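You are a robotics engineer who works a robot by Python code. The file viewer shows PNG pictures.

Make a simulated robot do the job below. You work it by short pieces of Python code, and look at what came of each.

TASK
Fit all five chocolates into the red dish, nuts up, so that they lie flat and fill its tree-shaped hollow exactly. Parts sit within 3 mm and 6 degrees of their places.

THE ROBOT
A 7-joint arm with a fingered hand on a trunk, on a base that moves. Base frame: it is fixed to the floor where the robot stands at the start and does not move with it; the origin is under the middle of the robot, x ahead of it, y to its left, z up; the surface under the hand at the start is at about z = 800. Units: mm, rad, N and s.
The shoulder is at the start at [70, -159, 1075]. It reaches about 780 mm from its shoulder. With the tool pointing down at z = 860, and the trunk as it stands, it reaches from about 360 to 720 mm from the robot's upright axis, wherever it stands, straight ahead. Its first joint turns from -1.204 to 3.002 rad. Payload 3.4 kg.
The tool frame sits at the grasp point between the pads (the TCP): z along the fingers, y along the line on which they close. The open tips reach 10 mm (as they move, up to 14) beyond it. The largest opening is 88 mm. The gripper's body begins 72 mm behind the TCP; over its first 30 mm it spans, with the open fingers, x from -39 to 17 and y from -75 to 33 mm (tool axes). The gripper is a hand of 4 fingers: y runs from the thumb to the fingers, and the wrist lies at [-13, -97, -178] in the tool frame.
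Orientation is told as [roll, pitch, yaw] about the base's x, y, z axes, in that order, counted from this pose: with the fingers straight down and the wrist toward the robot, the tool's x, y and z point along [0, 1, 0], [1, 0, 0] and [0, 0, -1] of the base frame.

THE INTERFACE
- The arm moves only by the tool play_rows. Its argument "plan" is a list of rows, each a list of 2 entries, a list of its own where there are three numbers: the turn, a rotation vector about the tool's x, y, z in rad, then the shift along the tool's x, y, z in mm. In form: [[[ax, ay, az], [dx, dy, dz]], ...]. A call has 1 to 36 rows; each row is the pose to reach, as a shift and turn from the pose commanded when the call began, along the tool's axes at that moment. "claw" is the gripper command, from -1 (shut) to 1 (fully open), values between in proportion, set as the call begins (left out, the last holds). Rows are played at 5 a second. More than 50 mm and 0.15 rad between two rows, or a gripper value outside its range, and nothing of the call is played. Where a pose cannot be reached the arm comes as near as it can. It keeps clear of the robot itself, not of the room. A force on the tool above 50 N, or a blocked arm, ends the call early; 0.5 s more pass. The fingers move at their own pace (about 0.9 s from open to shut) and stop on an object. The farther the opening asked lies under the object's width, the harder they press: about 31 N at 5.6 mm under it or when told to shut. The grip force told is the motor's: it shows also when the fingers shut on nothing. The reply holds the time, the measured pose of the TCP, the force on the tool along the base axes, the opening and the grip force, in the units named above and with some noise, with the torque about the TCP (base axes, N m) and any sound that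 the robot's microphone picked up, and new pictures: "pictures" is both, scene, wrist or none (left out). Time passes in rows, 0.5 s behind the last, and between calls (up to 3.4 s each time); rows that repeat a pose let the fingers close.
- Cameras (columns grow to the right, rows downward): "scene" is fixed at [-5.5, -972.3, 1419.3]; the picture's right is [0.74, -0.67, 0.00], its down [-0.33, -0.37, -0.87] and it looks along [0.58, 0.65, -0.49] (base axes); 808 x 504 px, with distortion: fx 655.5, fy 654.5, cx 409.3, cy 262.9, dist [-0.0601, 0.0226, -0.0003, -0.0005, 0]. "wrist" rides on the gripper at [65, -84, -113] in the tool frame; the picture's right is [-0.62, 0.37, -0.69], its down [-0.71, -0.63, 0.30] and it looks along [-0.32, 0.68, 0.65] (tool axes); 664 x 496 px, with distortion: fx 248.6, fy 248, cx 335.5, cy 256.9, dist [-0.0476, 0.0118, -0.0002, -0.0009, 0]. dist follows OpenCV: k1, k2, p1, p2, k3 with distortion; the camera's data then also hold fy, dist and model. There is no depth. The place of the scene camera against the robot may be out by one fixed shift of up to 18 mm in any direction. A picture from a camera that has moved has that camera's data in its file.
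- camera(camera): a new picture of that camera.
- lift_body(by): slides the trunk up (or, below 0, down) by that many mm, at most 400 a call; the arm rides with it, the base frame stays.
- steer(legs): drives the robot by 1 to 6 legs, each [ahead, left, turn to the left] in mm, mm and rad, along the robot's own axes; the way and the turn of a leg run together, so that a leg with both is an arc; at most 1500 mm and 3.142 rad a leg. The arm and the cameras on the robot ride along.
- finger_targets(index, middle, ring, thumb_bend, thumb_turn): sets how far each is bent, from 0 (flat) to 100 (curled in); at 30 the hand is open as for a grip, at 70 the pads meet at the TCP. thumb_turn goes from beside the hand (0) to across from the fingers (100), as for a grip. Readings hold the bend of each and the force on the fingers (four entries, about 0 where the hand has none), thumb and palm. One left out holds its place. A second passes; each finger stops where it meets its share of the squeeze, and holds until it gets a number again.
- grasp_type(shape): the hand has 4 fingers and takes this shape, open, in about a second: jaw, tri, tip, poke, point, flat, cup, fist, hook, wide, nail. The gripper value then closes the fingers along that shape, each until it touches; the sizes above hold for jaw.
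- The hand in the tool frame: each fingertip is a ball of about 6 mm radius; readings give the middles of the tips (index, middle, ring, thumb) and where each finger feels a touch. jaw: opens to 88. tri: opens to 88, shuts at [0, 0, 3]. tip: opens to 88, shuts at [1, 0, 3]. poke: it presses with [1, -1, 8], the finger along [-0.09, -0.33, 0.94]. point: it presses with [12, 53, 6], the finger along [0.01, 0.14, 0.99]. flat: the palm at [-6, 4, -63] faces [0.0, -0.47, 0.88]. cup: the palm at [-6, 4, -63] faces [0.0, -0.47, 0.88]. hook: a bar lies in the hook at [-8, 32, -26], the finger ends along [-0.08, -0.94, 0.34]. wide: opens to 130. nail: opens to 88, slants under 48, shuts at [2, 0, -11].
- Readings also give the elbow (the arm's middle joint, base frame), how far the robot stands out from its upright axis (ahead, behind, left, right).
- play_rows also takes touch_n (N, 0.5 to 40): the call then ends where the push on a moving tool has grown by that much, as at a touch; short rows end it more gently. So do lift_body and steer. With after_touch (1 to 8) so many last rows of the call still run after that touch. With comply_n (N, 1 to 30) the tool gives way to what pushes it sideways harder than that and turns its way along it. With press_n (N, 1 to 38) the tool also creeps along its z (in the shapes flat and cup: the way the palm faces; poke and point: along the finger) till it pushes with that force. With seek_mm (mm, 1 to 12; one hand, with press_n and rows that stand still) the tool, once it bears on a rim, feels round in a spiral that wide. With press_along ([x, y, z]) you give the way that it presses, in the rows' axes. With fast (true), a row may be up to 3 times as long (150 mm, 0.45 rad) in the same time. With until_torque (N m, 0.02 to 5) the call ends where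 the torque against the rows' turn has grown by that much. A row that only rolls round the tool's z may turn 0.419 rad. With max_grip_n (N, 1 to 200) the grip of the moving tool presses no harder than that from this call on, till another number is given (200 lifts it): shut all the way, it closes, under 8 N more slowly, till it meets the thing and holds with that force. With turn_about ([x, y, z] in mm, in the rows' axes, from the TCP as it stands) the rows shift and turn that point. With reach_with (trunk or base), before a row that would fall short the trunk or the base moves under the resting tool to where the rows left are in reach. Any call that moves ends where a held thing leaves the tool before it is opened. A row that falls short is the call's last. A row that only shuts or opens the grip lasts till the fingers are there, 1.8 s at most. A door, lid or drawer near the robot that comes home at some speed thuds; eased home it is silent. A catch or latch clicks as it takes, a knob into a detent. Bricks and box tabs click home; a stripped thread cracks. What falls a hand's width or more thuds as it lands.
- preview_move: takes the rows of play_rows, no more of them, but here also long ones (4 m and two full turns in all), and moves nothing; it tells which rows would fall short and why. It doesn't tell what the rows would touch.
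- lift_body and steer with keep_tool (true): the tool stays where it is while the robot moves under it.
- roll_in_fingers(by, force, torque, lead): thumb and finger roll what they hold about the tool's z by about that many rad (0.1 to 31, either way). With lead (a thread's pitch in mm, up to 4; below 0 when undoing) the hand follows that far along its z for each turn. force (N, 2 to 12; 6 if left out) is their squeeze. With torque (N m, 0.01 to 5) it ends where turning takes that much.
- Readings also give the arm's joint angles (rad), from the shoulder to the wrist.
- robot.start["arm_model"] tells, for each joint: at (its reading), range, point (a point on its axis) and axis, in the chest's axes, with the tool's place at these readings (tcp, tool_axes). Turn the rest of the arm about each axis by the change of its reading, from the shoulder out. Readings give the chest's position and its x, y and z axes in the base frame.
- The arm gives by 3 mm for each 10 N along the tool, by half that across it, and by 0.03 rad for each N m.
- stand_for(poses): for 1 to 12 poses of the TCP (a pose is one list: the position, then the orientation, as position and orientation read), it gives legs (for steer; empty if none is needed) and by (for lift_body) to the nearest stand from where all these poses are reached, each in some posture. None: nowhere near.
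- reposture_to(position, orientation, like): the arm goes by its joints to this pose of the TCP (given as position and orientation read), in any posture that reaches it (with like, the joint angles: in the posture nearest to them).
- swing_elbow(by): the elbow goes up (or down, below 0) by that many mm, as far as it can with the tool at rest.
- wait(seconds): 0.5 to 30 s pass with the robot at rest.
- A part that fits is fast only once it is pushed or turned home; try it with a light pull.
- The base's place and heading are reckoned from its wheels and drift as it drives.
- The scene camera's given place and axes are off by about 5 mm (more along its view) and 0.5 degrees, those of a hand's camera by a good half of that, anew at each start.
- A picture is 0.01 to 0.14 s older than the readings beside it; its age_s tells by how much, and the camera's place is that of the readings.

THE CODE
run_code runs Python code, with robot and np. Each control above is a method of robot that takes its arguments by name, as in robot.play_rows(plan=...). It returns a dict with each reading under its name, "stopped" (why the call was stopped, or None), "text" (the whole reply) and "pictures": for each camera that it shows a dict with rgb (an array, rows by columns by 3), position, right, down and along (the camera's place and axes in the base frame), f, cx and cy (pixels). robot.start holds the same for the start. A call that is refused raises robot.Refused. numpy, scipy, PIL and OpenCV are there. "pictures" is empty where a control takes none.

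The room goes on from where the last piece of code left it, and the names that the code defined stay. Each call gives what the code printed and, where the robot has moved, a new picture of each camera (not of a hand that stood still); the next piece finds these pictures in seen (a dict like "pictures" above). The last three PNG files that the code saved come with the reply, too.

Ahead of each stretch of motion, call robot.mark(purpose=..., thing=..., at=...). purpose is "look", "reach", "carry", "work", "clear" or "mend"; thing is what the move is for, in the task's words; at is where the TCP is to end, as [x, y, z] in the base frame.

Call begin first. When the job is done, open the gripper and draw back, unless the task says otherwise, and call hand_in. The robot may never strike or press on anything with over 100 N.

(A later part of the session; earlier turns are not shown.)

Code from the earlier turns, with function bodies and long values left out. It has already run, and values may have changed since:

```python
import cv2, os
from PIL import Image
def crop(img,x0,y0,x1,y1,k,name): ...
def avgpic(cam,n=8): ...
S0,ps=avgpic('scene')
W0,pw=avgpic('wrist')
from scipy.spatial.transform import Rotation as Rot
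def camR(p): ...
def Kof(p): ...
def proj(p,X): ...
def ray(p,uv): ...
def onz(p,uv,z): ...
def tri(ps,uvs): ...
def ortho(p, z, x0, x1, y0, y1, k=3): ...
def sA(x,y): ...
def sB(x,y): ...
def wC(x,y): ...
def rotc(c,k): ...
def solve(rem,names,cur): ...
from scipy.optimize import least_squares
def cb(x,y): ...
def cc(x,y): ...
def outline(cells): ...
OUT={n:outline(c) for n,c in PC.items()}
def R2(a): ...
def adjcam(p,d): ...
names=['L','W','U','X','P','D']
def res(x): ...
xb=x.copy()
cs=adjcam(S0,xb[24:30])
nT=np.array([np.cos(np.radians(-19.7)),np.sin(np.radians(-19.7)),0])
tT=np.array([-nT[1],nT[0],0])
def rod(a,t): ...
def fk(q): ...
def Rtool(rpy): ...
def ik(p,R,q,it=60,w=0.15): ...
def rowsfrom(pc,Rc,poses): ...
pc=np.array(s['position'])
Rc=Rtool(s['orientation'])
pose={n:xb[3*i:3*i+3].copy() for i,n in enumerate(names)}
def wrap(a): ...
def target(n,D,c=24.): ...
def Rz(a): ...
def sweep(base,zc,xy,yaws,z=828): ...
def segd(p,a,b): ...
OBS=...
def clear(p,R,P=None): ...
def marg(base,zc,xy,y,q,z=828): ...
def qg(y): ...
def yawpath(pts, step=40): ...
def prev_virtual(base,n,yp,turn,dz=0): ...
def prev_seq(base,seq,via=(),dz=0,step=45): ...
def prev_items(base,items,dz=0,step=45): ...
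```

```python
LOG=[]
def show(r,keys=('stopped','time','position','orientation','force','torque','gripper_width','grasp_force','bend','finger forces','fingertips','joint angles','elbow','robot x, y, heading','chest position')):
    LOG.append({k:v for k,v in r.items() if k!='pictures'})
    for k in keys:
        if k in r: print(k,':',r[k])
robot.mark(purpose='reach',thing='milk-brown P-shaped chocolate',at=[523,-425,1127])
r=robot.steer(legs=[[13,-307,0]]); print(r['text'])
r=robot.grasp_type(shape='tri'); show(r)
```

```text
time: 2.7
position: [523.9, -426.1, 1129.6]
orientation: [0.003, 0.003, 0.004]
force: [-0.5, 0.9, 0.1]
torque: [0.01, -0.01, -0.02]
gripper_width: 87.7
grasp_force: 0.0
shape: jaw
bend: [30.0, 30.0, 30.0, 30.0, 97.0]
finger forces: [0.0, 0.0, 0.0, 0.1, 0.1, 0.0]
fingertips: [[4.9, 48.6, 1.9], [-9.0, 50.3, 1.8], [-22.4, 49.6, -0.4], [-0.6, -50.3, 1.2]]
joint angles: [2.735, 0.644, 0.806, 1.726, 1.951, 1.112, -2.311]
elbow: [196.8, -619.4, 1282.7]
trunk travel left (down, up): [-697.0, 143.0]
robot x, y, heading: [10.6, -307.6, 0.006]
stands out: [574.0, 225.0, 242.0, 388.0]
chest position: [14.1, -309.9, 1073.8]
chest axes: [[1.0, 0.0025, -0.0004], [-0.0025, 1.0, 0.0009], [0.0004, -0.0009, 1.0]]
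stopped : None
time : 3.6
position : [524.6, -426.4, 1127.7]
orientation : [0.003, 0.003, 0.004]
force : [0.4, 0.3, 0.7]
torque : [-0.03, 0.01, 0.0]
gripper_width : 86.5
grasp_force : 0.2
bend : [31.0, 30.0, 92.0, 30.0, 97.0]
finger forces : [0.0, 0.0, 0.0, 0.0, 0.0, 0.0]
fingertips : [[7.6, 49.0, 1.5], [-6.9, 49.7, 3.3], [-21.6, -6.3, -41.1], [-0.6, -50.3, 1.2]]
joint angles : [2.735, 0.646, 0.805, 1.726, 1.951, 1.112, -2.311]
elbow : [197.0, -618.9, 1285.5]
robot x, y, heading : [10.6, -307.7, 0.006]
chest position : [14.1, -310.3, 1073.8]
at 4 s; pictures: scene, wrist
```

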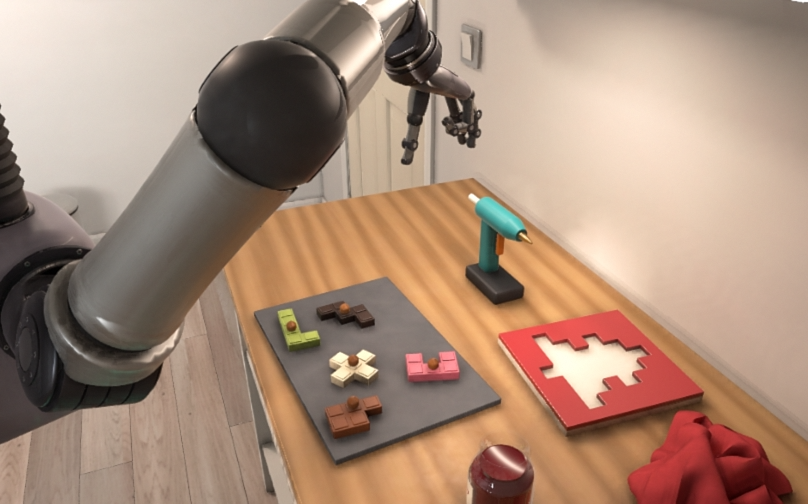

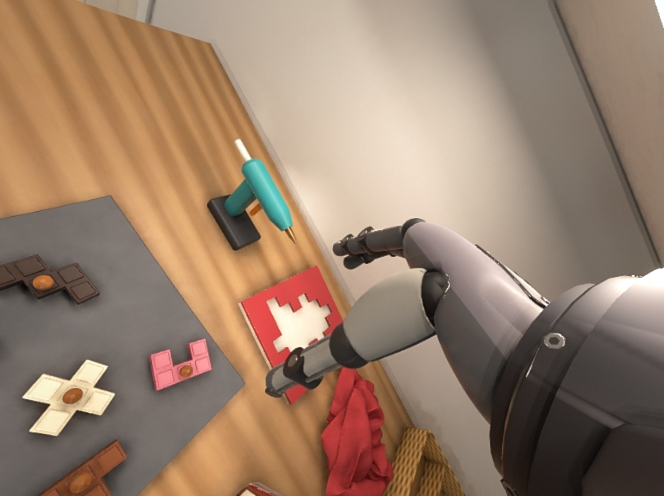

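```python
from scipy.ndimage import map_coordinates
S1,_=avgpic('scene'); W1,_=avgpic('wrist')
G={'c':np.array([24.]),'g':np.array([.6]),'gd':np.array([.5]),'zs':np.array([805.5]),'h':np.array([12.]),'zd':np.array([810.]),'dep':np.array([5.]),
   'dbox':np.array([-108,108,-36,180.]),'sc':xb[24:30].copy(),'mt':np.zeros(6),'odo':np.zeros(3),'tilt':np.zeros(2)}
PRI={'c':([24.],[.3]),'g':([.6],[.5]),'gd':([.5],[.5]),'zs':([806.],[5]),'h':([12.],[1]),'zd':([811.],[5]),'dep':([5.],[2]),'dbox':([-108,108,-36,180.],[10]*4),
     'sc':([0]*6,[11,11,11,.007,.007,.007]),'mt':([0]*6,[2,2,2,.004,.004,.004]),'odo':([0]*3,[6,6,.008]),'tilt':([0,0],[1e-4,1e-4])}
for n in names: G[n+'0']=pose[n].copy()
VIEWS={}
def addview(key,p,kind,objs,mask=None,odo=False,sig=(.8,.002)):
    VIEWS[key]=dict(p=p,kind=kind,objs=objs,mask=mask,odo=odo,E=None,key=key)
    if kind=='wrist': G['v'+key]=np.zeros(6); PRI['v'+key]=([0]*6,[sig[0]]*3+[sig[1]]*3)
def vcam(v,G):
    p=v['p']
    if v['kind']=='scene': return adjcam(p,G['sc'])
    R=camR(p); d=np.r_[G['mt'][:3]@R,G['mt'][3:]@R]; q=adjcam(adjcam(p,d),G['v'+v['key']])
    if v['odo']:
        o=G['odo']; q=adjcam(q,np.r_[Rz(o[2])@q['position']-q['position']+[o[0],o[1],0],0,0,o[2]])
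    return q
def objT(inst,G):
    a=G[inst]; n=inst[0]
    if n=='D': return Rz(a[2]),np.r_[a[:2],G['zd'][0]]
    if len(a)==3: return Rz(a[2]),np.r_[a[:2],(G['zs'][0] if inst[1]=='0' else G['zd'][0]-G['dep'][0])+G['h'][0]]
    return Rot.from_rotvec([a[4],a[5],0]).as_matrix()@Rz(a[2]),np.r_[a[:2],a[3]]
def verts(n,G):
    # local vertices, z=0 on the top face
    P,N=OUT[n]; c=G['c'][0]
    if n=='D':
        Q=P*c+N*G['gd'][0]; b=G['dbox']; k=len(Q)
        return np.r_[np.c_[Q,np.zeros(k)],np.c_[Q,np.full(k,-G['dep'][0])],[[b[0],b[2],0],[b[1],b[2],0],[b[1],b[3],0],[b[0],b[3],0]]]
    Q=P*c-N*G['g'][0]; k=len(Q); return np.r_[np.c_[Q,np.zeros(k)],np.c_[Q,np.full(k,-G['h'][0])]]
def wverts(inst,G):
    R,t=objT(inst,G); return verts(inst[0],G)@R.T+t
def edges(inst,G,cpos):
    n=inst[0]; V=wverts(inst,G); k=len(OUT[n][0]); R,t=objT(inst,G); E=[]; fr=[]
    for i in range(k):
        j=(i+1)%k; nn=np.cross(V[j]-V[i],R[:,2])*(-1 if n=='D' else 1); nn/=np.linalg.norm(nn); d=cpos-(V[i]+V[j])/2; fr.append(nn@d/np.linalg.norm(d))
    for i in range(k):
        j=(i+1)%k; E.append((i,j,'crease' if fr[i]>0 else 'sil',fr[i]))
        if fr[i]>0: E.append((k+i,k+j,'bot',fr[i]))
        if n!='D' and fr[i]*fr[i-1]<0: E.append((i,k+i,'vert',1))
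    if n=='D':
        for i in range(4):
            a,b=2*k+i,2*k+(i+1)%4; nn=np.cross(V[b]-V[a],[0,0,1])
            if nn@(cpos-V[a])<0: E.append((a,b,'out',-1))
    return V,E
def inpoly(P,Q):
    x,y=Q[:,0:1],Q[:,1:2]; a=P[None]; b=np.roll(P,-1,0)[None]
    c=((a[...,1]>y)!=(b[...,1]>y))&(x<(b[...,0]-a[...,0])*(y-a[...,1])/(b[...,1]-a[...,1]+1e-12)+a[...,0]); return c.sum(1)%2==1
def occluded(X,cpos,insts,G):
    D=cpos-X; D/=np.linalg.norm(D,axis=1)[:,None]; occ=np.zeros(len(X),bool)
    for inst in insts:
        R,t=objT(inst,G); n=inst[0]; L=(X-t)@R; Dl=D@R; V=verts(n,G); k=len(OUT[n][0])
        if n=='D':
            m=L[:,2]<-.5; Q=L+Dl*(-L[:,2]/Dl[:,2])[:,None]; occ|=m&~inpoly(V[:k,:2],Q)&inpoly(V[2*k:,:2],Q); continue
        for z in np.linspace(-G['h'][0],0,7):
            tt=(z-L[:,2])/Dl[:,2]; occ|=(tt>.8)&inpoly(V[:k,:2],L+Dl*tt[:,None])
        for zz in (5,10):
            w=np.array([0,0,zz])-L; tt=(w*Dl).sum(1); occ|=(tt>0)&(np.linalg.norm(w-Dl*tt[:,None],axis=1)<10)
    return occ
def measure(v,rad=2.5,thr=7,kinds=('sil','crease','bot','vert','out'),only=None):
    cam=vcam(v,G); img=v['p']['rgbf']; H,W=img.shape[:2]; out={}
    for inst in v['objs']:
        if only and inst not in only: continue
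        V,E=edges(inst,G,cam['position']); rec=[]
        if ((V-cam['position'])@camR(cam)[2]).min()<15: continue
        for i,j,kind,fr in E:
            if kind not in kinds: continue
            uv=proj(cam,V[[i,j]]); ln=np.linalg.norm(uv[1]-uv[0])
            if ln<5 or ln>1500: continue
            m=max(1,min(int((ln-3)/2.5),30)); ts=(2.5+(np.arange(m)+.5)/m*(ln-5))/ln
            X=V[i]+np.outer(ts,V[j]-V[i]); c=(X-cam['position'])@camR(cam).T; U=proj(cam,X); T=proj(cam,X+(V[j]-V[i])*.01)-U; T/=np.linalg.norm(T,axis=1)[:,None]; N=np.c_[-T[:,1],T[:,0]]
            ok=(U[:,0]>5)&(U[:,0]<W-6)&(U[:,1]>5)&(U[:,1]<H-6)&(np.hypot(c[:,0],c[:,1])<2.2*c[:,2])&~occluded(X,cam['position'],v['objs'],G)
            if kind in('crease','bot'):
                k=len(OUT[inst[0]][0]); dz=(V[k]-V[0])*(1 if kind=='crease' else -1); ok&=np.abs(((proj(cam,X+dz)-U)*N).sum(1))>2.5
            if v['mask'] is not None: ok&=~v['mask'][np.clip(U[:,1],0,H-1).astype(int),np.clip(U[:,0],0,W-1).astype(int)]
            if not ok.any(): continue
            U,T,N,ts=U[ok],T[ok],N[ok],ts[ok]; ss=np.arange(-rad-1,rad+1.01,.25)
            Pp=U[:,None,None]+N[:,None,None]*ss[None,:,None,None]+T[:,None,None]*np.array([-1,0,1.])[None,None,:,None]
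            pr=np.stack([cv2.remap(img,Pp[:,:,a,0].astype(np.float32),Pp[:,:,a,1].astype(np.float32),cv2.INTER_CUBIC) for a in range(3)]).mean(0)
            gr=np.linalg.norm(pr[:,6:]-pr[:,:-6],axis=2)/1.5; s2=ss[3:-3]
            for a in range(len(U)):
                g=gr[a]; pk=np.where((g[1:-1]>=g[:-2])&(g[1:-1]>g[2:]))[0]+1
                if not len(pk): continue
                b=pk[np.argmax(g[pk]*np.exp(-.5*(s2[pk]/rad)**2))]
                if g[b]<thr: continue
                off=s2[b]+.25*.5*(g[b-1]-g[b+1])/(g[b-1]-2*g[b]+g[b+1]-1e-9)
                w={'sil':1,'out':.7,'vert':.7,'crease':.7,'bot':.45}[kind]*min(1,g[b]/25)
                rec.append((i,j,ts[a],*(U[a]+N[a]*off),*N[a],w))
        if rec: out[inst]=np.array(rec)
    v['E']=out
def vres(v,G):
    cam=vcam(v,G); r=[]
    for inst,A in v['E'].items():
        V=wverts(inst,G); i=A[:,0].astype(int); j=A[:,1].astype(int); X=V[i]+A[:,2:3]*(V[j]-V[i])
        r.append(((proj(cam,X)-A[:,3:5])*A[:,5:7]).sum(1)*A[:,7]/.3)
    return np.concatenate(r) if r else np.zeros(0)
EXTRA=[]
def fit(vkeys,free,rads=(2.5,1.5),verbose=True,**kw):
    vs=[VIEWS[k] for k in vkeys]; sz=[len(G[k]) for k in free]; ix=np.cumsum([0]+sz)
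    def mk(x):
        H=dict(G)
        for k,a,b in zip(free,ix[:-1],ix[1:]): H[k]=x[a:b]
        return H
    def res(x):
        H=mk(x); r=[vres(v,H) for v in vs]; r=np.concatenate(r); r=np.sign(r)*np.sqrt(np.log1p(r*r))*.6
        return np.concatenate([r]+[(H[k]-PRI[k][0])/PRI[k][1] for k in free if k in PRI]+[e(H) for e in EXTRA])
    for rad in rads:
        for v in vs: measure(v,rad,**kw)
        f=least_squares(res,np.concatenate([G[k] for k in free]),x_scale='jac',max_nfev=15); G.update({k:v.copy() for k,v in mk(f.x).items()})
    sd=np.sqrt(np.diag(np.linalg.pinv(f.jac.T@f.jac)))
    if verbose:
        for k,a,b in zip(free,ix[:-1],ix[1:]): print(k,G[k],'+-',sd[a:b])
        for v in vs: r=vres(v,G); print(v['key'],{k:len(a) for k,a in v['E'].items()},'med px',round(float(np.median(np.abs(r))*.3),3) if len(r) else None)
def overlay(key,box,k,name,pts=True,extra=()):
    v=VIEWS[key]; cam=vcam(v,G); x0,y0,x1,y1=box; im=cv2.resize(v['p']['rgb'][y0:y1,x0:x1],None,fx=k,fy=k,interpolation=cv2.INTER_CUBIC)
    cv=lambda u:(((u-[x0,y0])+.5)*k-.5)
    for inst in v['objs']:
        V,E=edges(inst,G,cam['position'])
        if ((V-cam['position'])@camR(cam)[2]).min()<15: continue
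        for i,j,kind,fr in E:
            X=np.linspace(V[i],V[j],12); U=cv(proj(cam,X)); oc=occluded(X,cam['position'],v['objs'],G)
            for a in range(11):
                if not(oc[a] or oc[a+1]) and np.abs(U[a:a+2]).max()<5000: cv2.line(im,tuple((U[a]*16).astype(int).tolist()),tuple((U[a+1]*16).astype(int).tolist()),(0,255,255),1,cv2.LINE_AA,4)
    if pts and v['E']:
        for A in v['E'].values():
            for u in cv(A[:,3:5]): cv2.circle(im,tuple((u*16).astype(int).tolist()),24,(0,0,255),-1,cv2.LINE_AA,4)
    for X in extra: cv2.drawMarker(im,tuple(cv(proj(cam,X)).astype(int).tolist()),(255,0,255),cv2.MARKER_CROSS,14,1)
    Image.fromarray(im).save(name)
def polymask(shape,polys):
    m=np.zeros(shape[:2],np.uint8)
    for P in polys: cv2.fillPoly(m,[np.array(P,np.int32)],1)
    return m>0
MOPEN=polymask((496,664),[[(260,400),(260,372),(290,342),(325,330),(345,295),(380,272),(340,272),(328,245),(410,212),(520,270),(664,260),(664,496),(485,496),(483,410),(438,342),(365,368),(325,380),(315,394),(300,392),(280,402)]])
ALL0=[n+'0' for n in names]
addview('S0',S0,'scene',ALL0); addview('W0',W0,'wrist',ALL0,MOPEN,odo=True); addview('W1',W1,'wrist',ALL0,MOPEN)
print(((onz(cs,[sB(55,203),sB(466,765),sB(1283,550),sB(765,58)],810)[:,:2]-pose['D'][:2])@R2(pose['D'][2])))
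overlay('W1',(0,130,400,496),3,'a.png')
```

```text
[[-104.899  -32.04 ]
 [ 106.007  -33.409]
 [ 105.522  176.817]
 [-104.63   177.188]]
at 4 s; pictures: a.png
```

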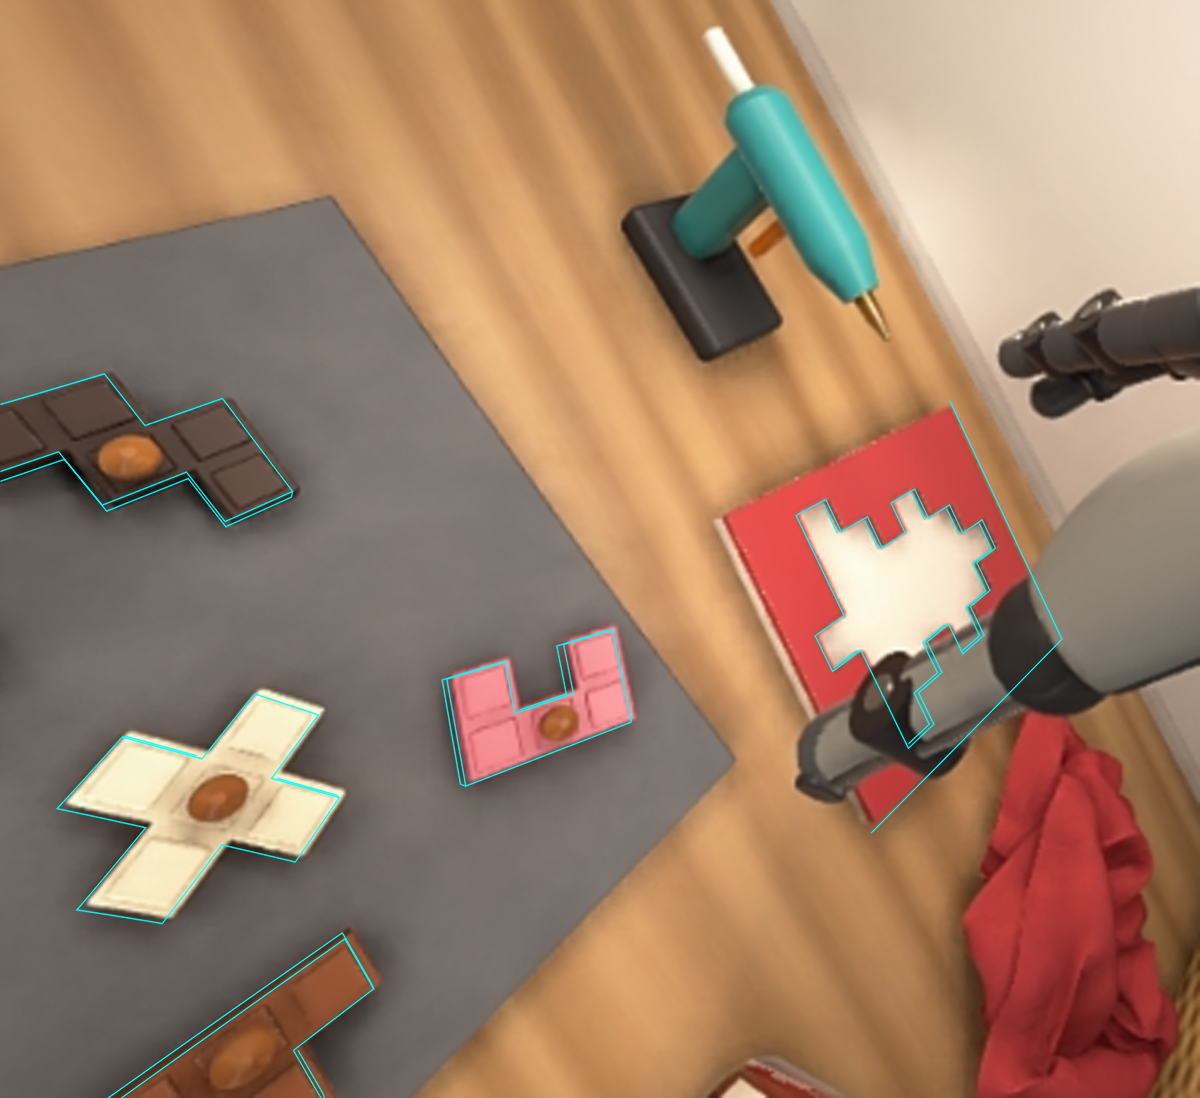

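```python
G['dbox']=np.array([-105,105,-33,177.])
GEO=['c','g','gd','zs','h','zd','dep','dbox']
fit(['W1'],['vW1'],rads=(3.5,2.5),verbose=False)
fit(['S0','W0','W1'],GEO+['sc','mt','odo','vW0','vW1']+ALL0,rads=(2.5,1.5,1.5))
overlay('S0',(265,290,475,450),6,'a.png'); overlay('S0',(490,300,710,440),6,'b.png'); overlay('W1',(0,230,350,496),4,'c.png')
c0=vcam(VIEWS['S0'],G); c1=vcam(VIEWS['W1'],G)
print('nozzle',tri([c0,c1],[(532,243),(296,243)]),'stick',tri([c0,c1],[(470,196),(237,141)]),'front',tri([c0,c1],[(523,237),(286,228)]))
```

```text
c [24.151] +- [0.155]
g [0.395] +- [0.063]
gd [0.497] +- [0.135]
zs [805.67] +- [2.738]
h [11.645] +- [0.27]
zd [811.746] +- [2.73]
dep [6.134] +- [0.38]
dbox [-105.784  106.165  -35.998  178.141] +- [ 0.783  0.963 10.     1.191]
sc [ -0.067  -1.74  -16.902  -0.003   0.006   0.007] +- [4.208 4.788 3.026 0.001 0.002 0.004]
mt [ 0.304 -0.194 -0.341  0.     0.003  0.002] +- [1.896 1.974 1.908 0.003 0.002 0.003]
odo [ 1.519 -1.098  0.001] +- [1.86  2.614 0.003]
vW0 [ 0.027 -0.02  -0.184  0.001 -0.     0.   ] +- [0.794 0.794 0.729 0.002 0.002 0.002]
vW1 [-0.027  0.029  0.263 -0.001 -0.001 -0.001] +- [0.792 0.792 0.721 0.002 0.002 0.002]
L0 [ 397.548 -246.229   -1.948] +- [2.439 2.505 0.005]
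W0 [ 486.193 -262.51    -1.822] +- [2.453 2.496 0.006]
U0 [ 495.963 -455.263   -0.638] +- [2.468 2.437 0.006]
X0 [ 417.293 -375.227   -1.346] +- [2.385 2.343 0.004]
P0 [ 364.421 -443.87    -0.378] +- [2.424 2.417 0.009]
D0 [ 619.488 -565.884   -1.986] +- [2.856 2.783 0.004]
S0 {'L0': 43, 'W0': 58, 'U0': 61, 'X0': 68, 'P0': 62, 'D0': 247} med px 0.068
W0 {'L0': 61, 'W0': 40, 'U0': 63, 'X0': 30, 'D0': 80} med px 0.05
W1 {'W0': 57, 'U0': 38, 'X0': 96, 'P0': 12, 'D0': 56} med px 0.056
nozzle (array([ 717.598, -438.667,  930.517]), [np.float64(0.0035488390464893417), np.float64(0.0035488390465746797)]) stick (array([ 771.   , -256.429,  932.217]), [np.float64(0.10394819037638642), np.float64(0.10394819037645622)]) front (array([ 729.8  , -410.568,  925.028]), [np.float64(0.7739835311356367), np.float64(0.7739835311355955)])
at 4 s; pictures: a.png, b.png, c.png
```

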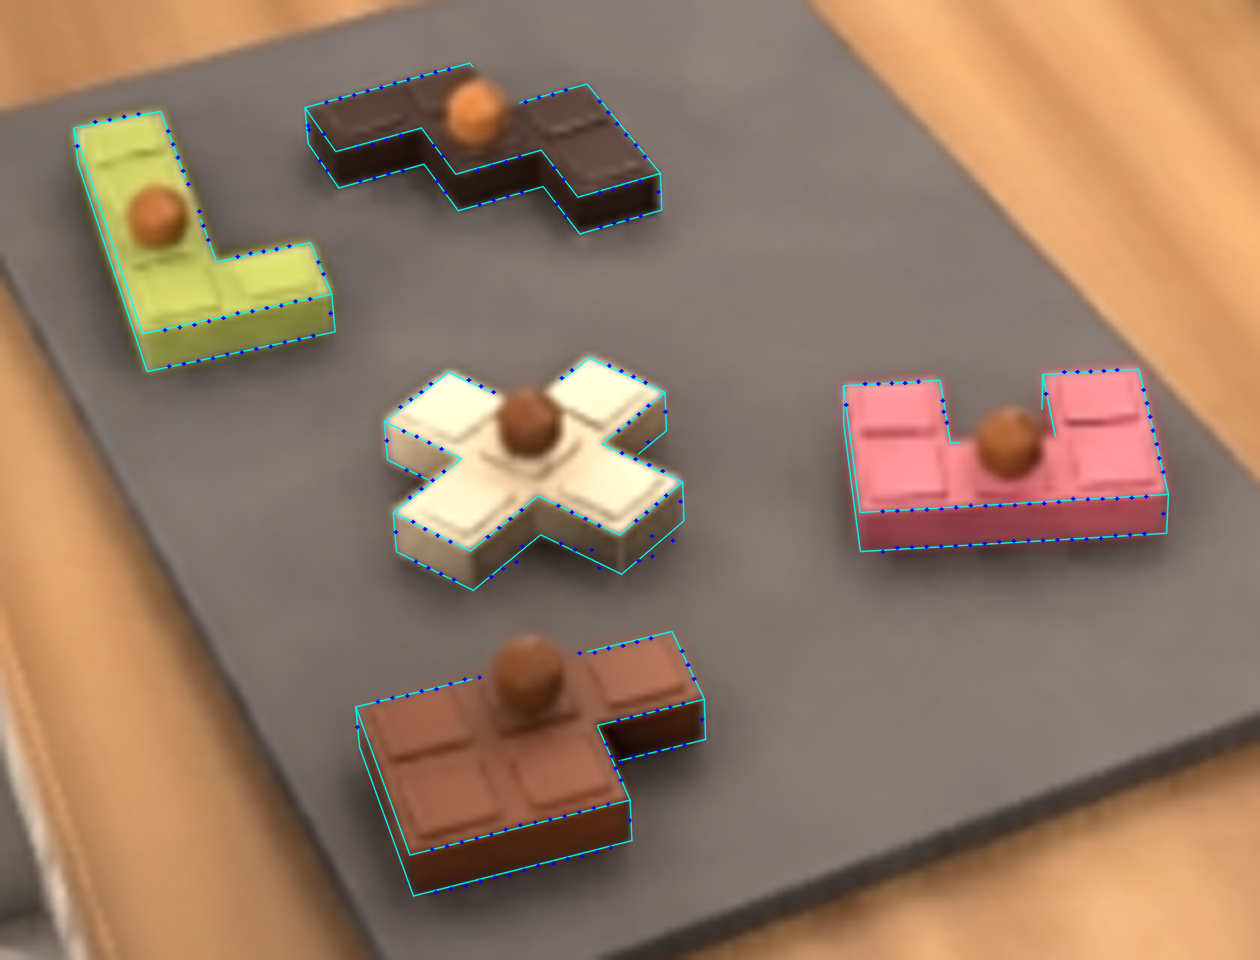

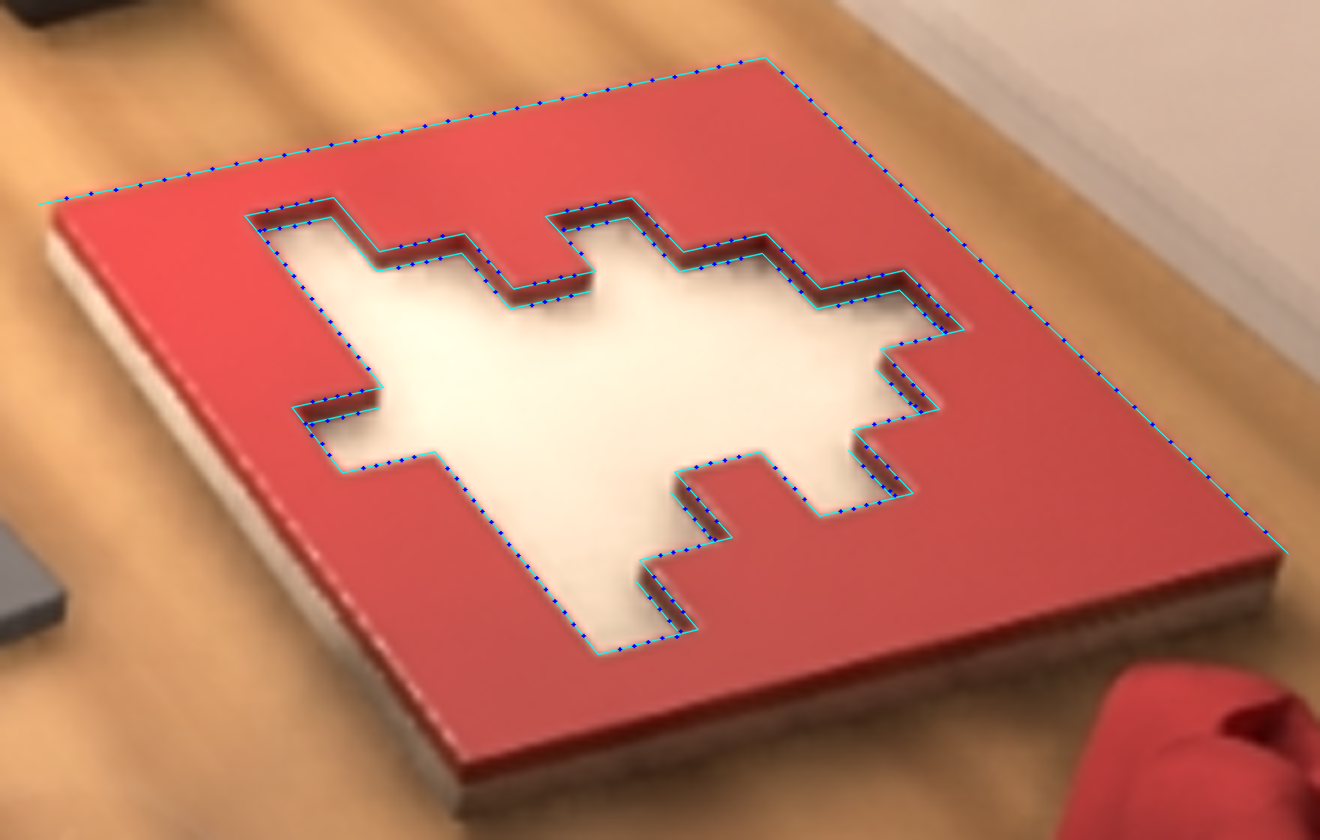

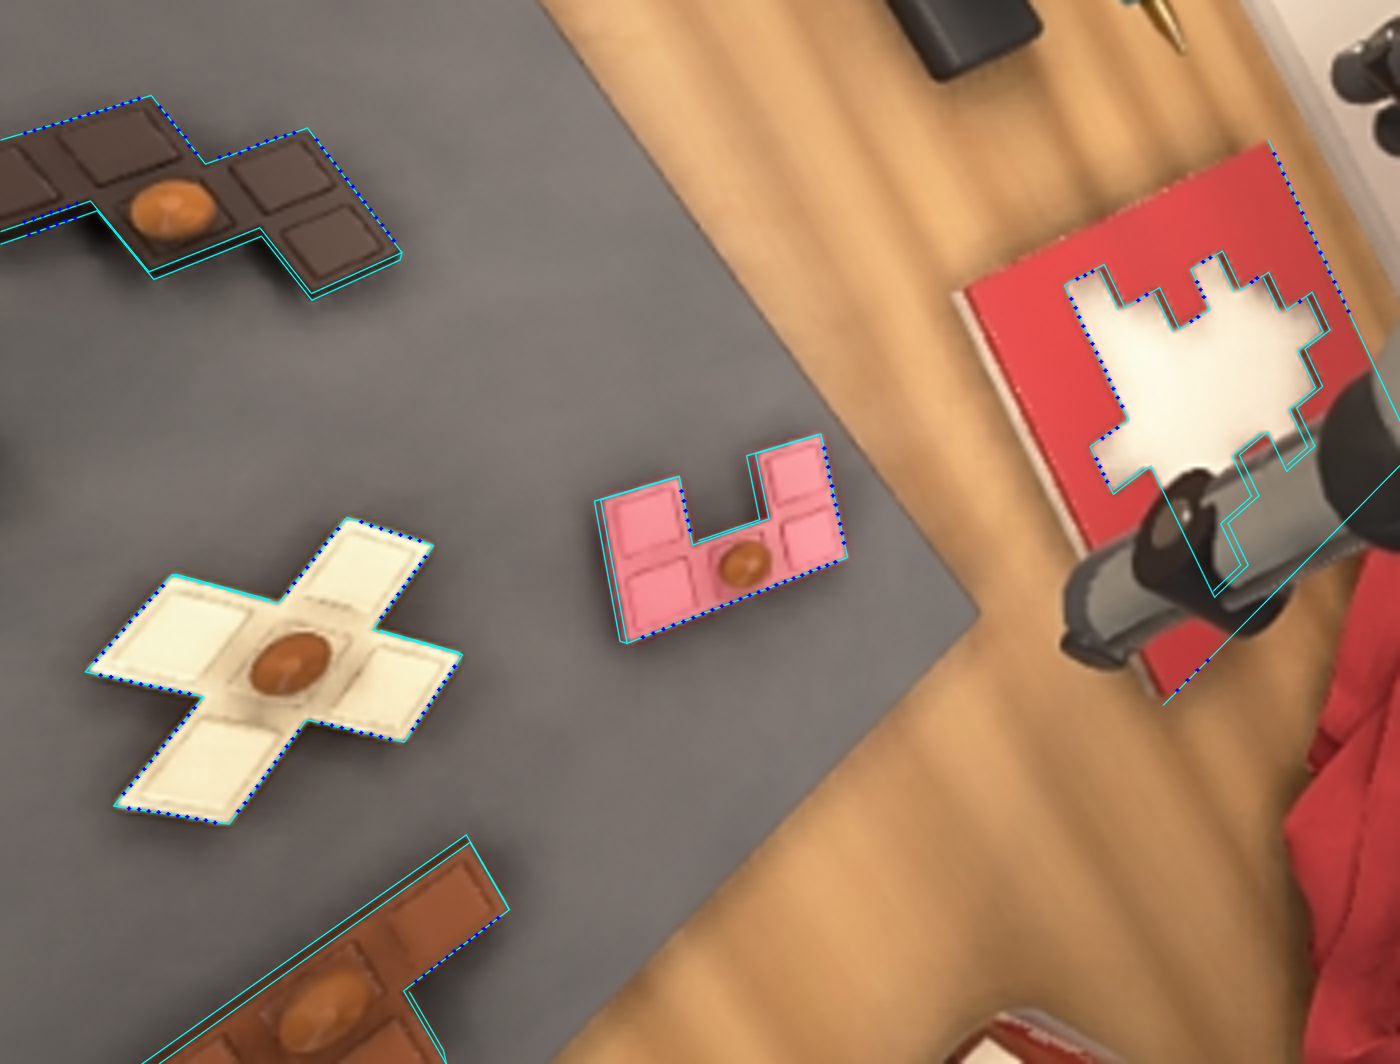

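```python
from scipy.interpolate import PchipInterpolator
OBS['gun']=[([717.6,-438.7,931],[726,-415,931],7),([730,-402,931],[761,-287,932],20),([748,-320,820],[750,-315,930],20),([738,-360,815],[748,-325,815],42)]
CMD={'p':np.array([524.3,-426.2,1128.3]),'a':np.array([.003,.003,.004])}   # commanded pose as I reckon it: position, [roll,pitch,yaw (unwrapped)]
def mkpath(wps,vmax=42,wmax=.14,ease=True,nmin=1):
    K=np.array([np.r_[CMD['p'],CMD['a']]]+[np.r_[p,a] for p,a in wps]); d=np.diff(K,axis=0)
    cost=lambda d:np.maximum(np.linalg.norm(d[:,:3],axis=1)/vmax,np.linalg.norm(d[:,3:],axis=1)/wmax)
    u=np.r_[0,np.cumsum(cost(d)+1e-6)]; F=PchipInterpolator(u,K) ; uu=np.linspace(0,u[-1],400); Q=F(uu); sC=np.r_[0,np.cumsum(cost(np.diff(Q,axis=0))+1e-9)]
    L=sC[-1]
    if ease and L>1.5:
        n=int(np.ceil(L+2)); w=np.ones(n); w[0]=w[-1]=.35
        if n>3: w[1]=w[-2]=.75
    else: n=max(nmin,int(np.ceil(L))); w=np.ones(n)
    ss=np.cumsum(w)/w.sum()*L; return F(np.interp(ss,sC,uu))
def torows(Q): return rowsfrom(CMD['p'],Rtool(CMD['a']),[(q[:3],Rtool(q[3:])) for q in Q])
def check(Q):
    cl=[clear(q[:3],Rtool(q[3:])) for q in Q]; print('rows',len(Q),'clearance',{k:round(min(c[k] for c in cl)) for k in cl[0]})
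    t=robot.preview_move(plan=torows(Q))['text'].split('fingertips at')[0].strip(); print(t); return t.startswith('every')
def play(Q,**kw):
    r=robot.play_rows(plan=torows(Q),**kw)
    if r['stopped'] is None: CMD['p']=Q[-1,:3].copy(); CMD['a']=Q[-1,3:].copy()
    else:
        CMD['p']=np.array(r['position'],float); o=np.array(r['orientation'],float); o[2]=Q[-1,5]+wrap(o[2]-Q[-1,5]); CMD['a']=o; print('STOPPED',r['text'])
    show(r); print('cmd',CMD['p'],CMD['a']); return r
def claw(w): return float(np.clip(w/44-1,-1,1))
def Y(d): return np.array([0,0,np.radians(d)])
Q=mkpath([([400,-440,960],Y(-90)),(np.r_[G['P0'][:2],868],Y(-118))])
if check(Q):
    robot.mark(purpose='reach',thing='milk-brown P-shaped chocolate',at=[*G['P0'][:2].round(1).tolist(),828])
    r=play(Q,claw=claw(32))
```

```text
rows 17 clearance {'gun': 225, 'jar': 141, 'cloth': 354, 'wall': 305}
every row is in reach
stopped : None
time : 8.3
position : [363.6, -443.1, 868.7]
orientation : [0.002, 0.0, -2.061]
force : [0.2, -0.4, 0.2]
torque : [-0.03, 0.03, 0.0]
gripper_width : 31.2
grasp_force : 0.1
bend : [55.0, 56.0, 95.0, 56.0, 100.0]
finger forces : [0.0, 0.1, 0.0, 0.0, 0.1, 0.0]
fingertips : [[7.2, 22.3, 3.2], [-6.8, 20.5, 2.9], [-21.3, -5.6, -46.7], [0.3, -23.6, 2.5]]
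joint angles : [2.351, 0.311, 0.623, 2.094, 2.168, 1.401, 0.07]
elbow : [290.0, -537.9, 1247.7]
robot x, y, heading : [10.6, -307.6, 0.006]
chest position : [14.3, -310.0, 1073.5]
cmd [ 364.421 -443.87   868.   ] [ 0.     0.    -2.059]
at 8 s; pictures: scene, wrist
```

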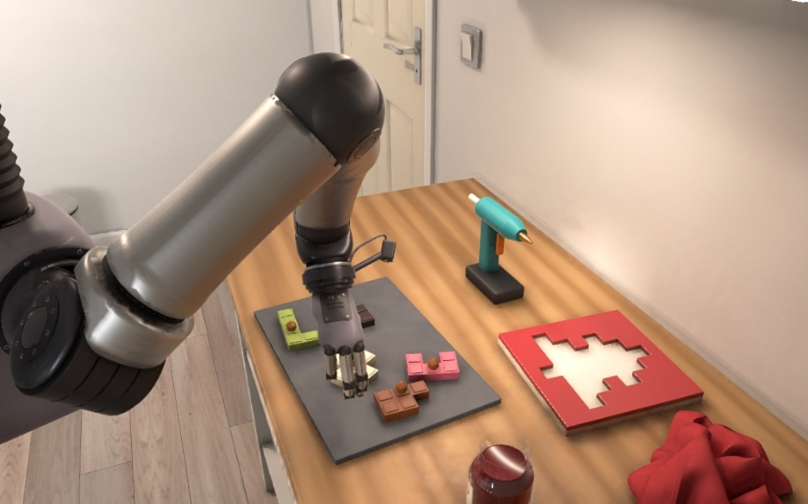

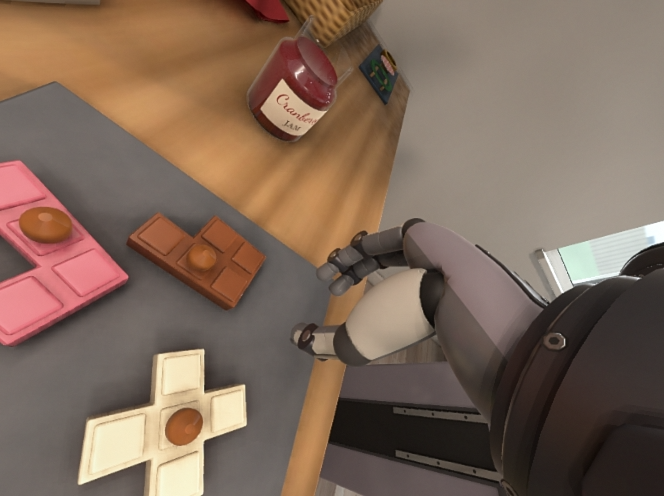

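```python
S2,_=avgpic('scene'); W2,_=avgpic('wrist')
d=np.abs(S2['rgbf']-S1['rgbf']).max(2); Image.fromarray(cv2.resize(np.clip(d*4,0,255).astype(np.uint8),None,fx=1.6,fy=1.6)).save('c.png')
c0=vcam(VIEWS['S0'],G)
print(onz(c0,[(402,386)],825))
G['P0b']=np.r_[onz(c0,[(402,386)],825)[0,:2],G['P0'][2]]
MTRI=polymask((496,664),[[(287,335),(297,318),(338,320),(350,298),(335,298),(314,275),(330,245),(358,228),(410,213),(520,270),(664,260),(664,496),(485,496),(483,410),(438,342),(360,370),(310,362),(295,352)]])
ALL1=['L0','W0','U0','X0','P0b','D0']
addview('S2',S2,'scene',['U0','P0b','D0','L0']); addview('W2',W2,'wrist',['U0','X0','P0b'],MTRI)
overlay('S2',(265,290,475,450),6,'a.png'); overlay('W2',(0,140,400,496),3,'b.png')
```

```text
[[ 433.087 -462.238  825.   ]]
at 8 s; pictures: c.png, a.png, b.png
```

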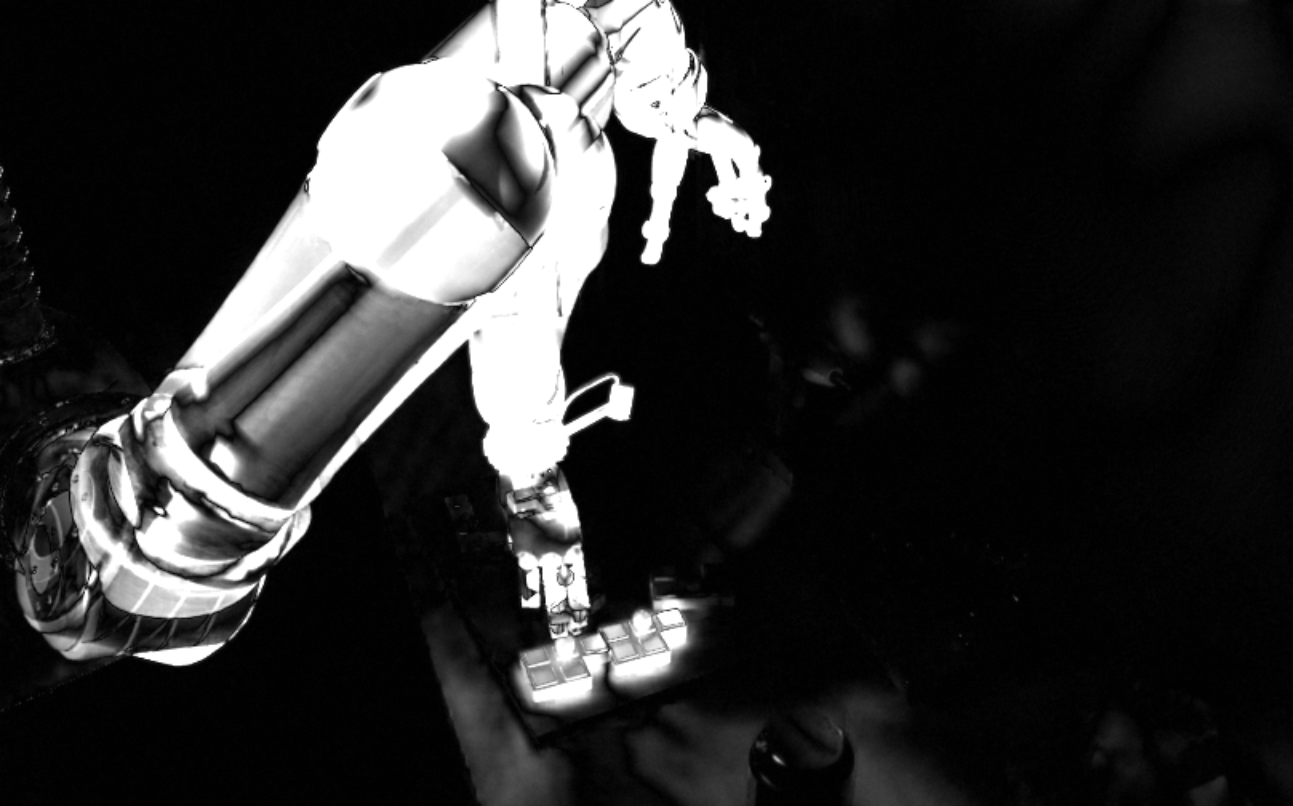

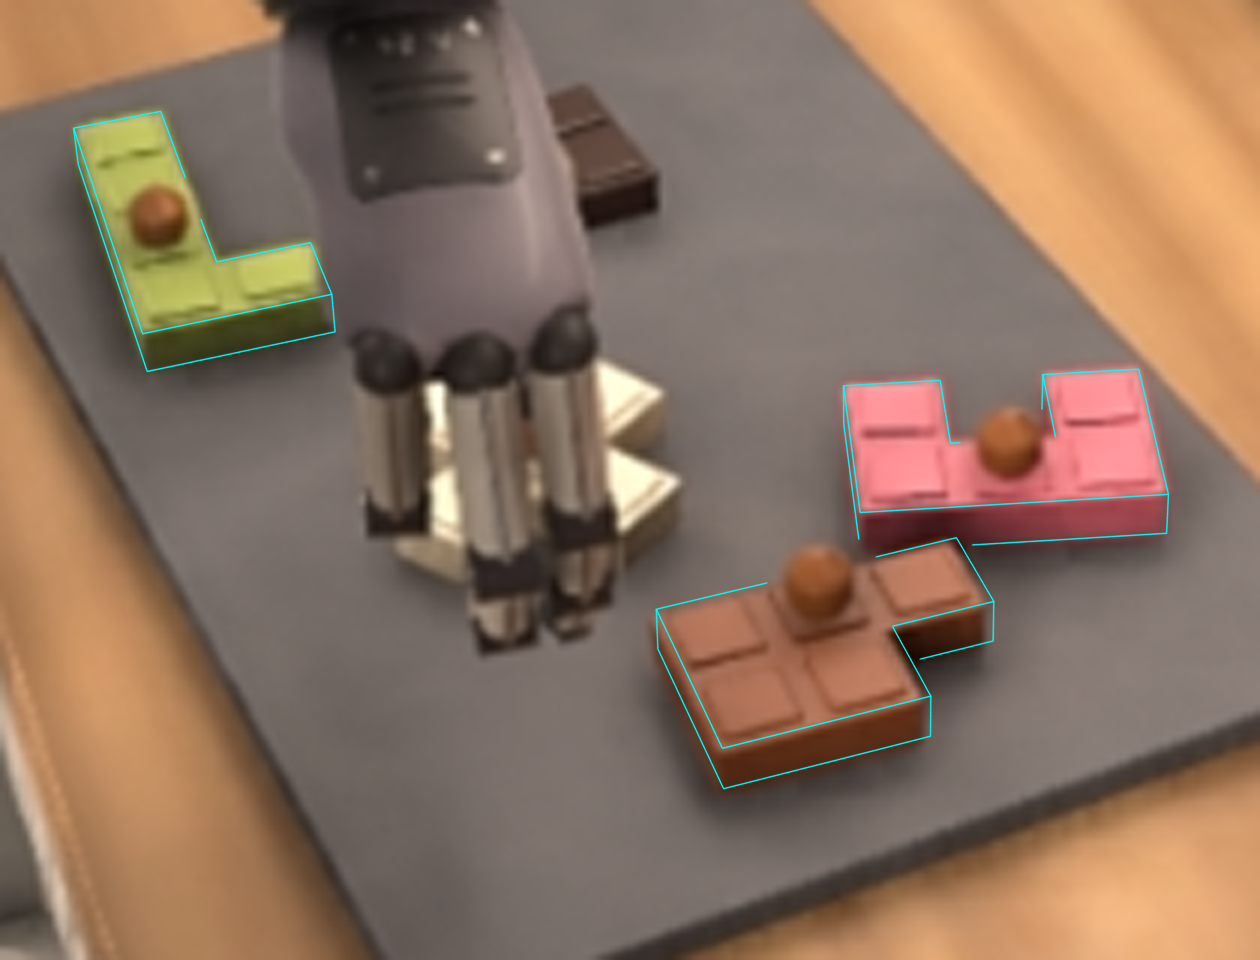

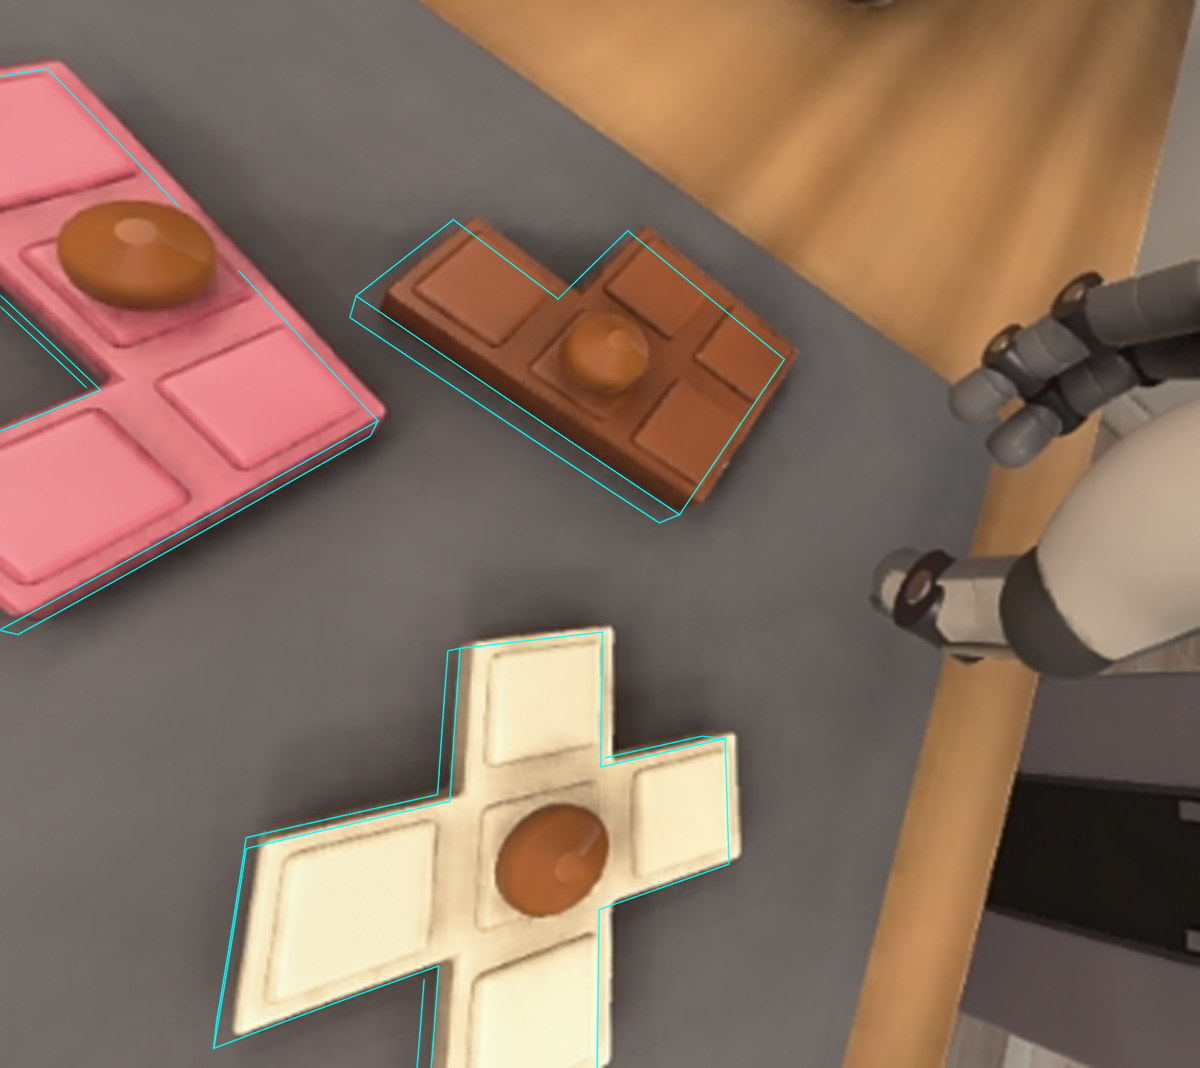

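```python
fit(['S2'],['P0b'],rads=(2.5,1.5),verbose=False)
fit(['W2'],['vW2'],rads=(8,5,3),verbose=False,kinds=('sil',))
VIEWS['S2']['objs']=['U0','P0b','D0']
fit(['S0','W0','W1','S2','W2'],GEO+['sc','mt','odo','vW0','vW1','vW2','P0b']+ALL0,rads=(2.5,1.5))
overlay('W2',(0,140,400,496),3,'a.png',extra=[np.r_[G[k][:2],G['zs'][0]+G['h'][0]+z] for k in ('U0','P0b','X0') for z in (0,5,10,15)])
c2=vcam(VIEWS['W2'],G)
for k,uv in (('U0',(136/3-.33,140+231/3-.33)),('P0b',(620/3-.33,140+338/3-.33)),('X0',(568/3-.33,140+867/3-.33))):
    d=ray(c2,[uv])[0]; t=(G[k][:2]-c2['position'][:2])@d[:2]/(d[:2]@d[:2]); print(k,'nut top',c2['position']+t*d-np.r_[G[k][:2],G['zs'][0]+G['h'][0]])
crop(W2['rgb'],170,230,240,290,14,'b.png')
```

```text
c [24.044] +- [0.092]
g [0.505] +- [0.028]
gd [0.517] +- [0.095]
zs [807.251] +- [1.983]
h [11.889] +- [0.19]
zd [813.478] +- [1.996]
dep [6.137] +- [0.271]
dbox [-105.274  105.722  -36.001  177.475] +- [ 0.488  0.794 10.     0.728]
sc [  1.134   0.551 -16.844  -0.004   0.007   0.007] +- [2.809 2.904 2.595 0.001 0.001 0.004]
mt [-0.376  0.759 -0.694  0.001  0.004  0.002] +- [1.328 0.964 1.299 0.003 0.002 0.003]
odo [ 1.529 -3.087  0.001] +- [1.81  2.049 0.003]
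vW0 [ 0.027 -0.055 -0.126  0.001 -0.     0.   ] +- [0.794 0.794 0.71  0.002 0.002 0.002]
vW1 [-0.113 -0.005  0.41  -0.002 -0.001 -0.   ] +- [0.775 0.776 0.678 0.002 0.002 0.001]
vW2 [ 0.081  0.056 -0.289 -0.    -0.001 -0.   ] +- [0.781 0.781 0.726 0.002 0.002 0.001]
P0b [ 430.085 -463.247   -0.365] +- [0.824 0.901 0.004]
L0 [ 397.21  -247.375   -1.947] +- [0.934 0.991 0.005]
W0 [ 485.387 -263.511   -1.821] +- [0.899 0.964 0.006]
U0 [ 495.232 -455.552   -0.638] +- [0.863 0.912 0.004]
X0 [ 416.686 -375.671   -1.344] +- [0.775 0.83  0.004]
P0 [ 364.228 -444.136   -0.378] +- [0.876 0.943 0.009]
D0 [ 618.274 -565.635   -1.986] +- [1.304 1.292 0.004]
S0 {'L0': 42, 'W0': 58, 'U0': 61, 'X0': 69, 'P0': 62, 'D0': 247} med px 0.073
W0 {'L0': 63, 'W0': 50, 'U0': 63, 'X0': 29, 'D0': 80} med px 0.053
W1 {'W0': 57, 'U0': 38, 'X0': 96, 'P0': 14, 'D0': 56} med px 0.074
S2 {'U0': 60, 'P0b': 76, 'D0': 247} med px 0.072
W2 {'U0': 137, 'X0': 248, 'P0b': 150} med px 0.077
U0 nut top [ 0.085  0.048 17.071]
P0b nut top [ 0.299 -0.148 17.47 ]
X0 nut top [ 0.096  0.195 16.931]
at 8 s; pictures: a.png, b.png
```

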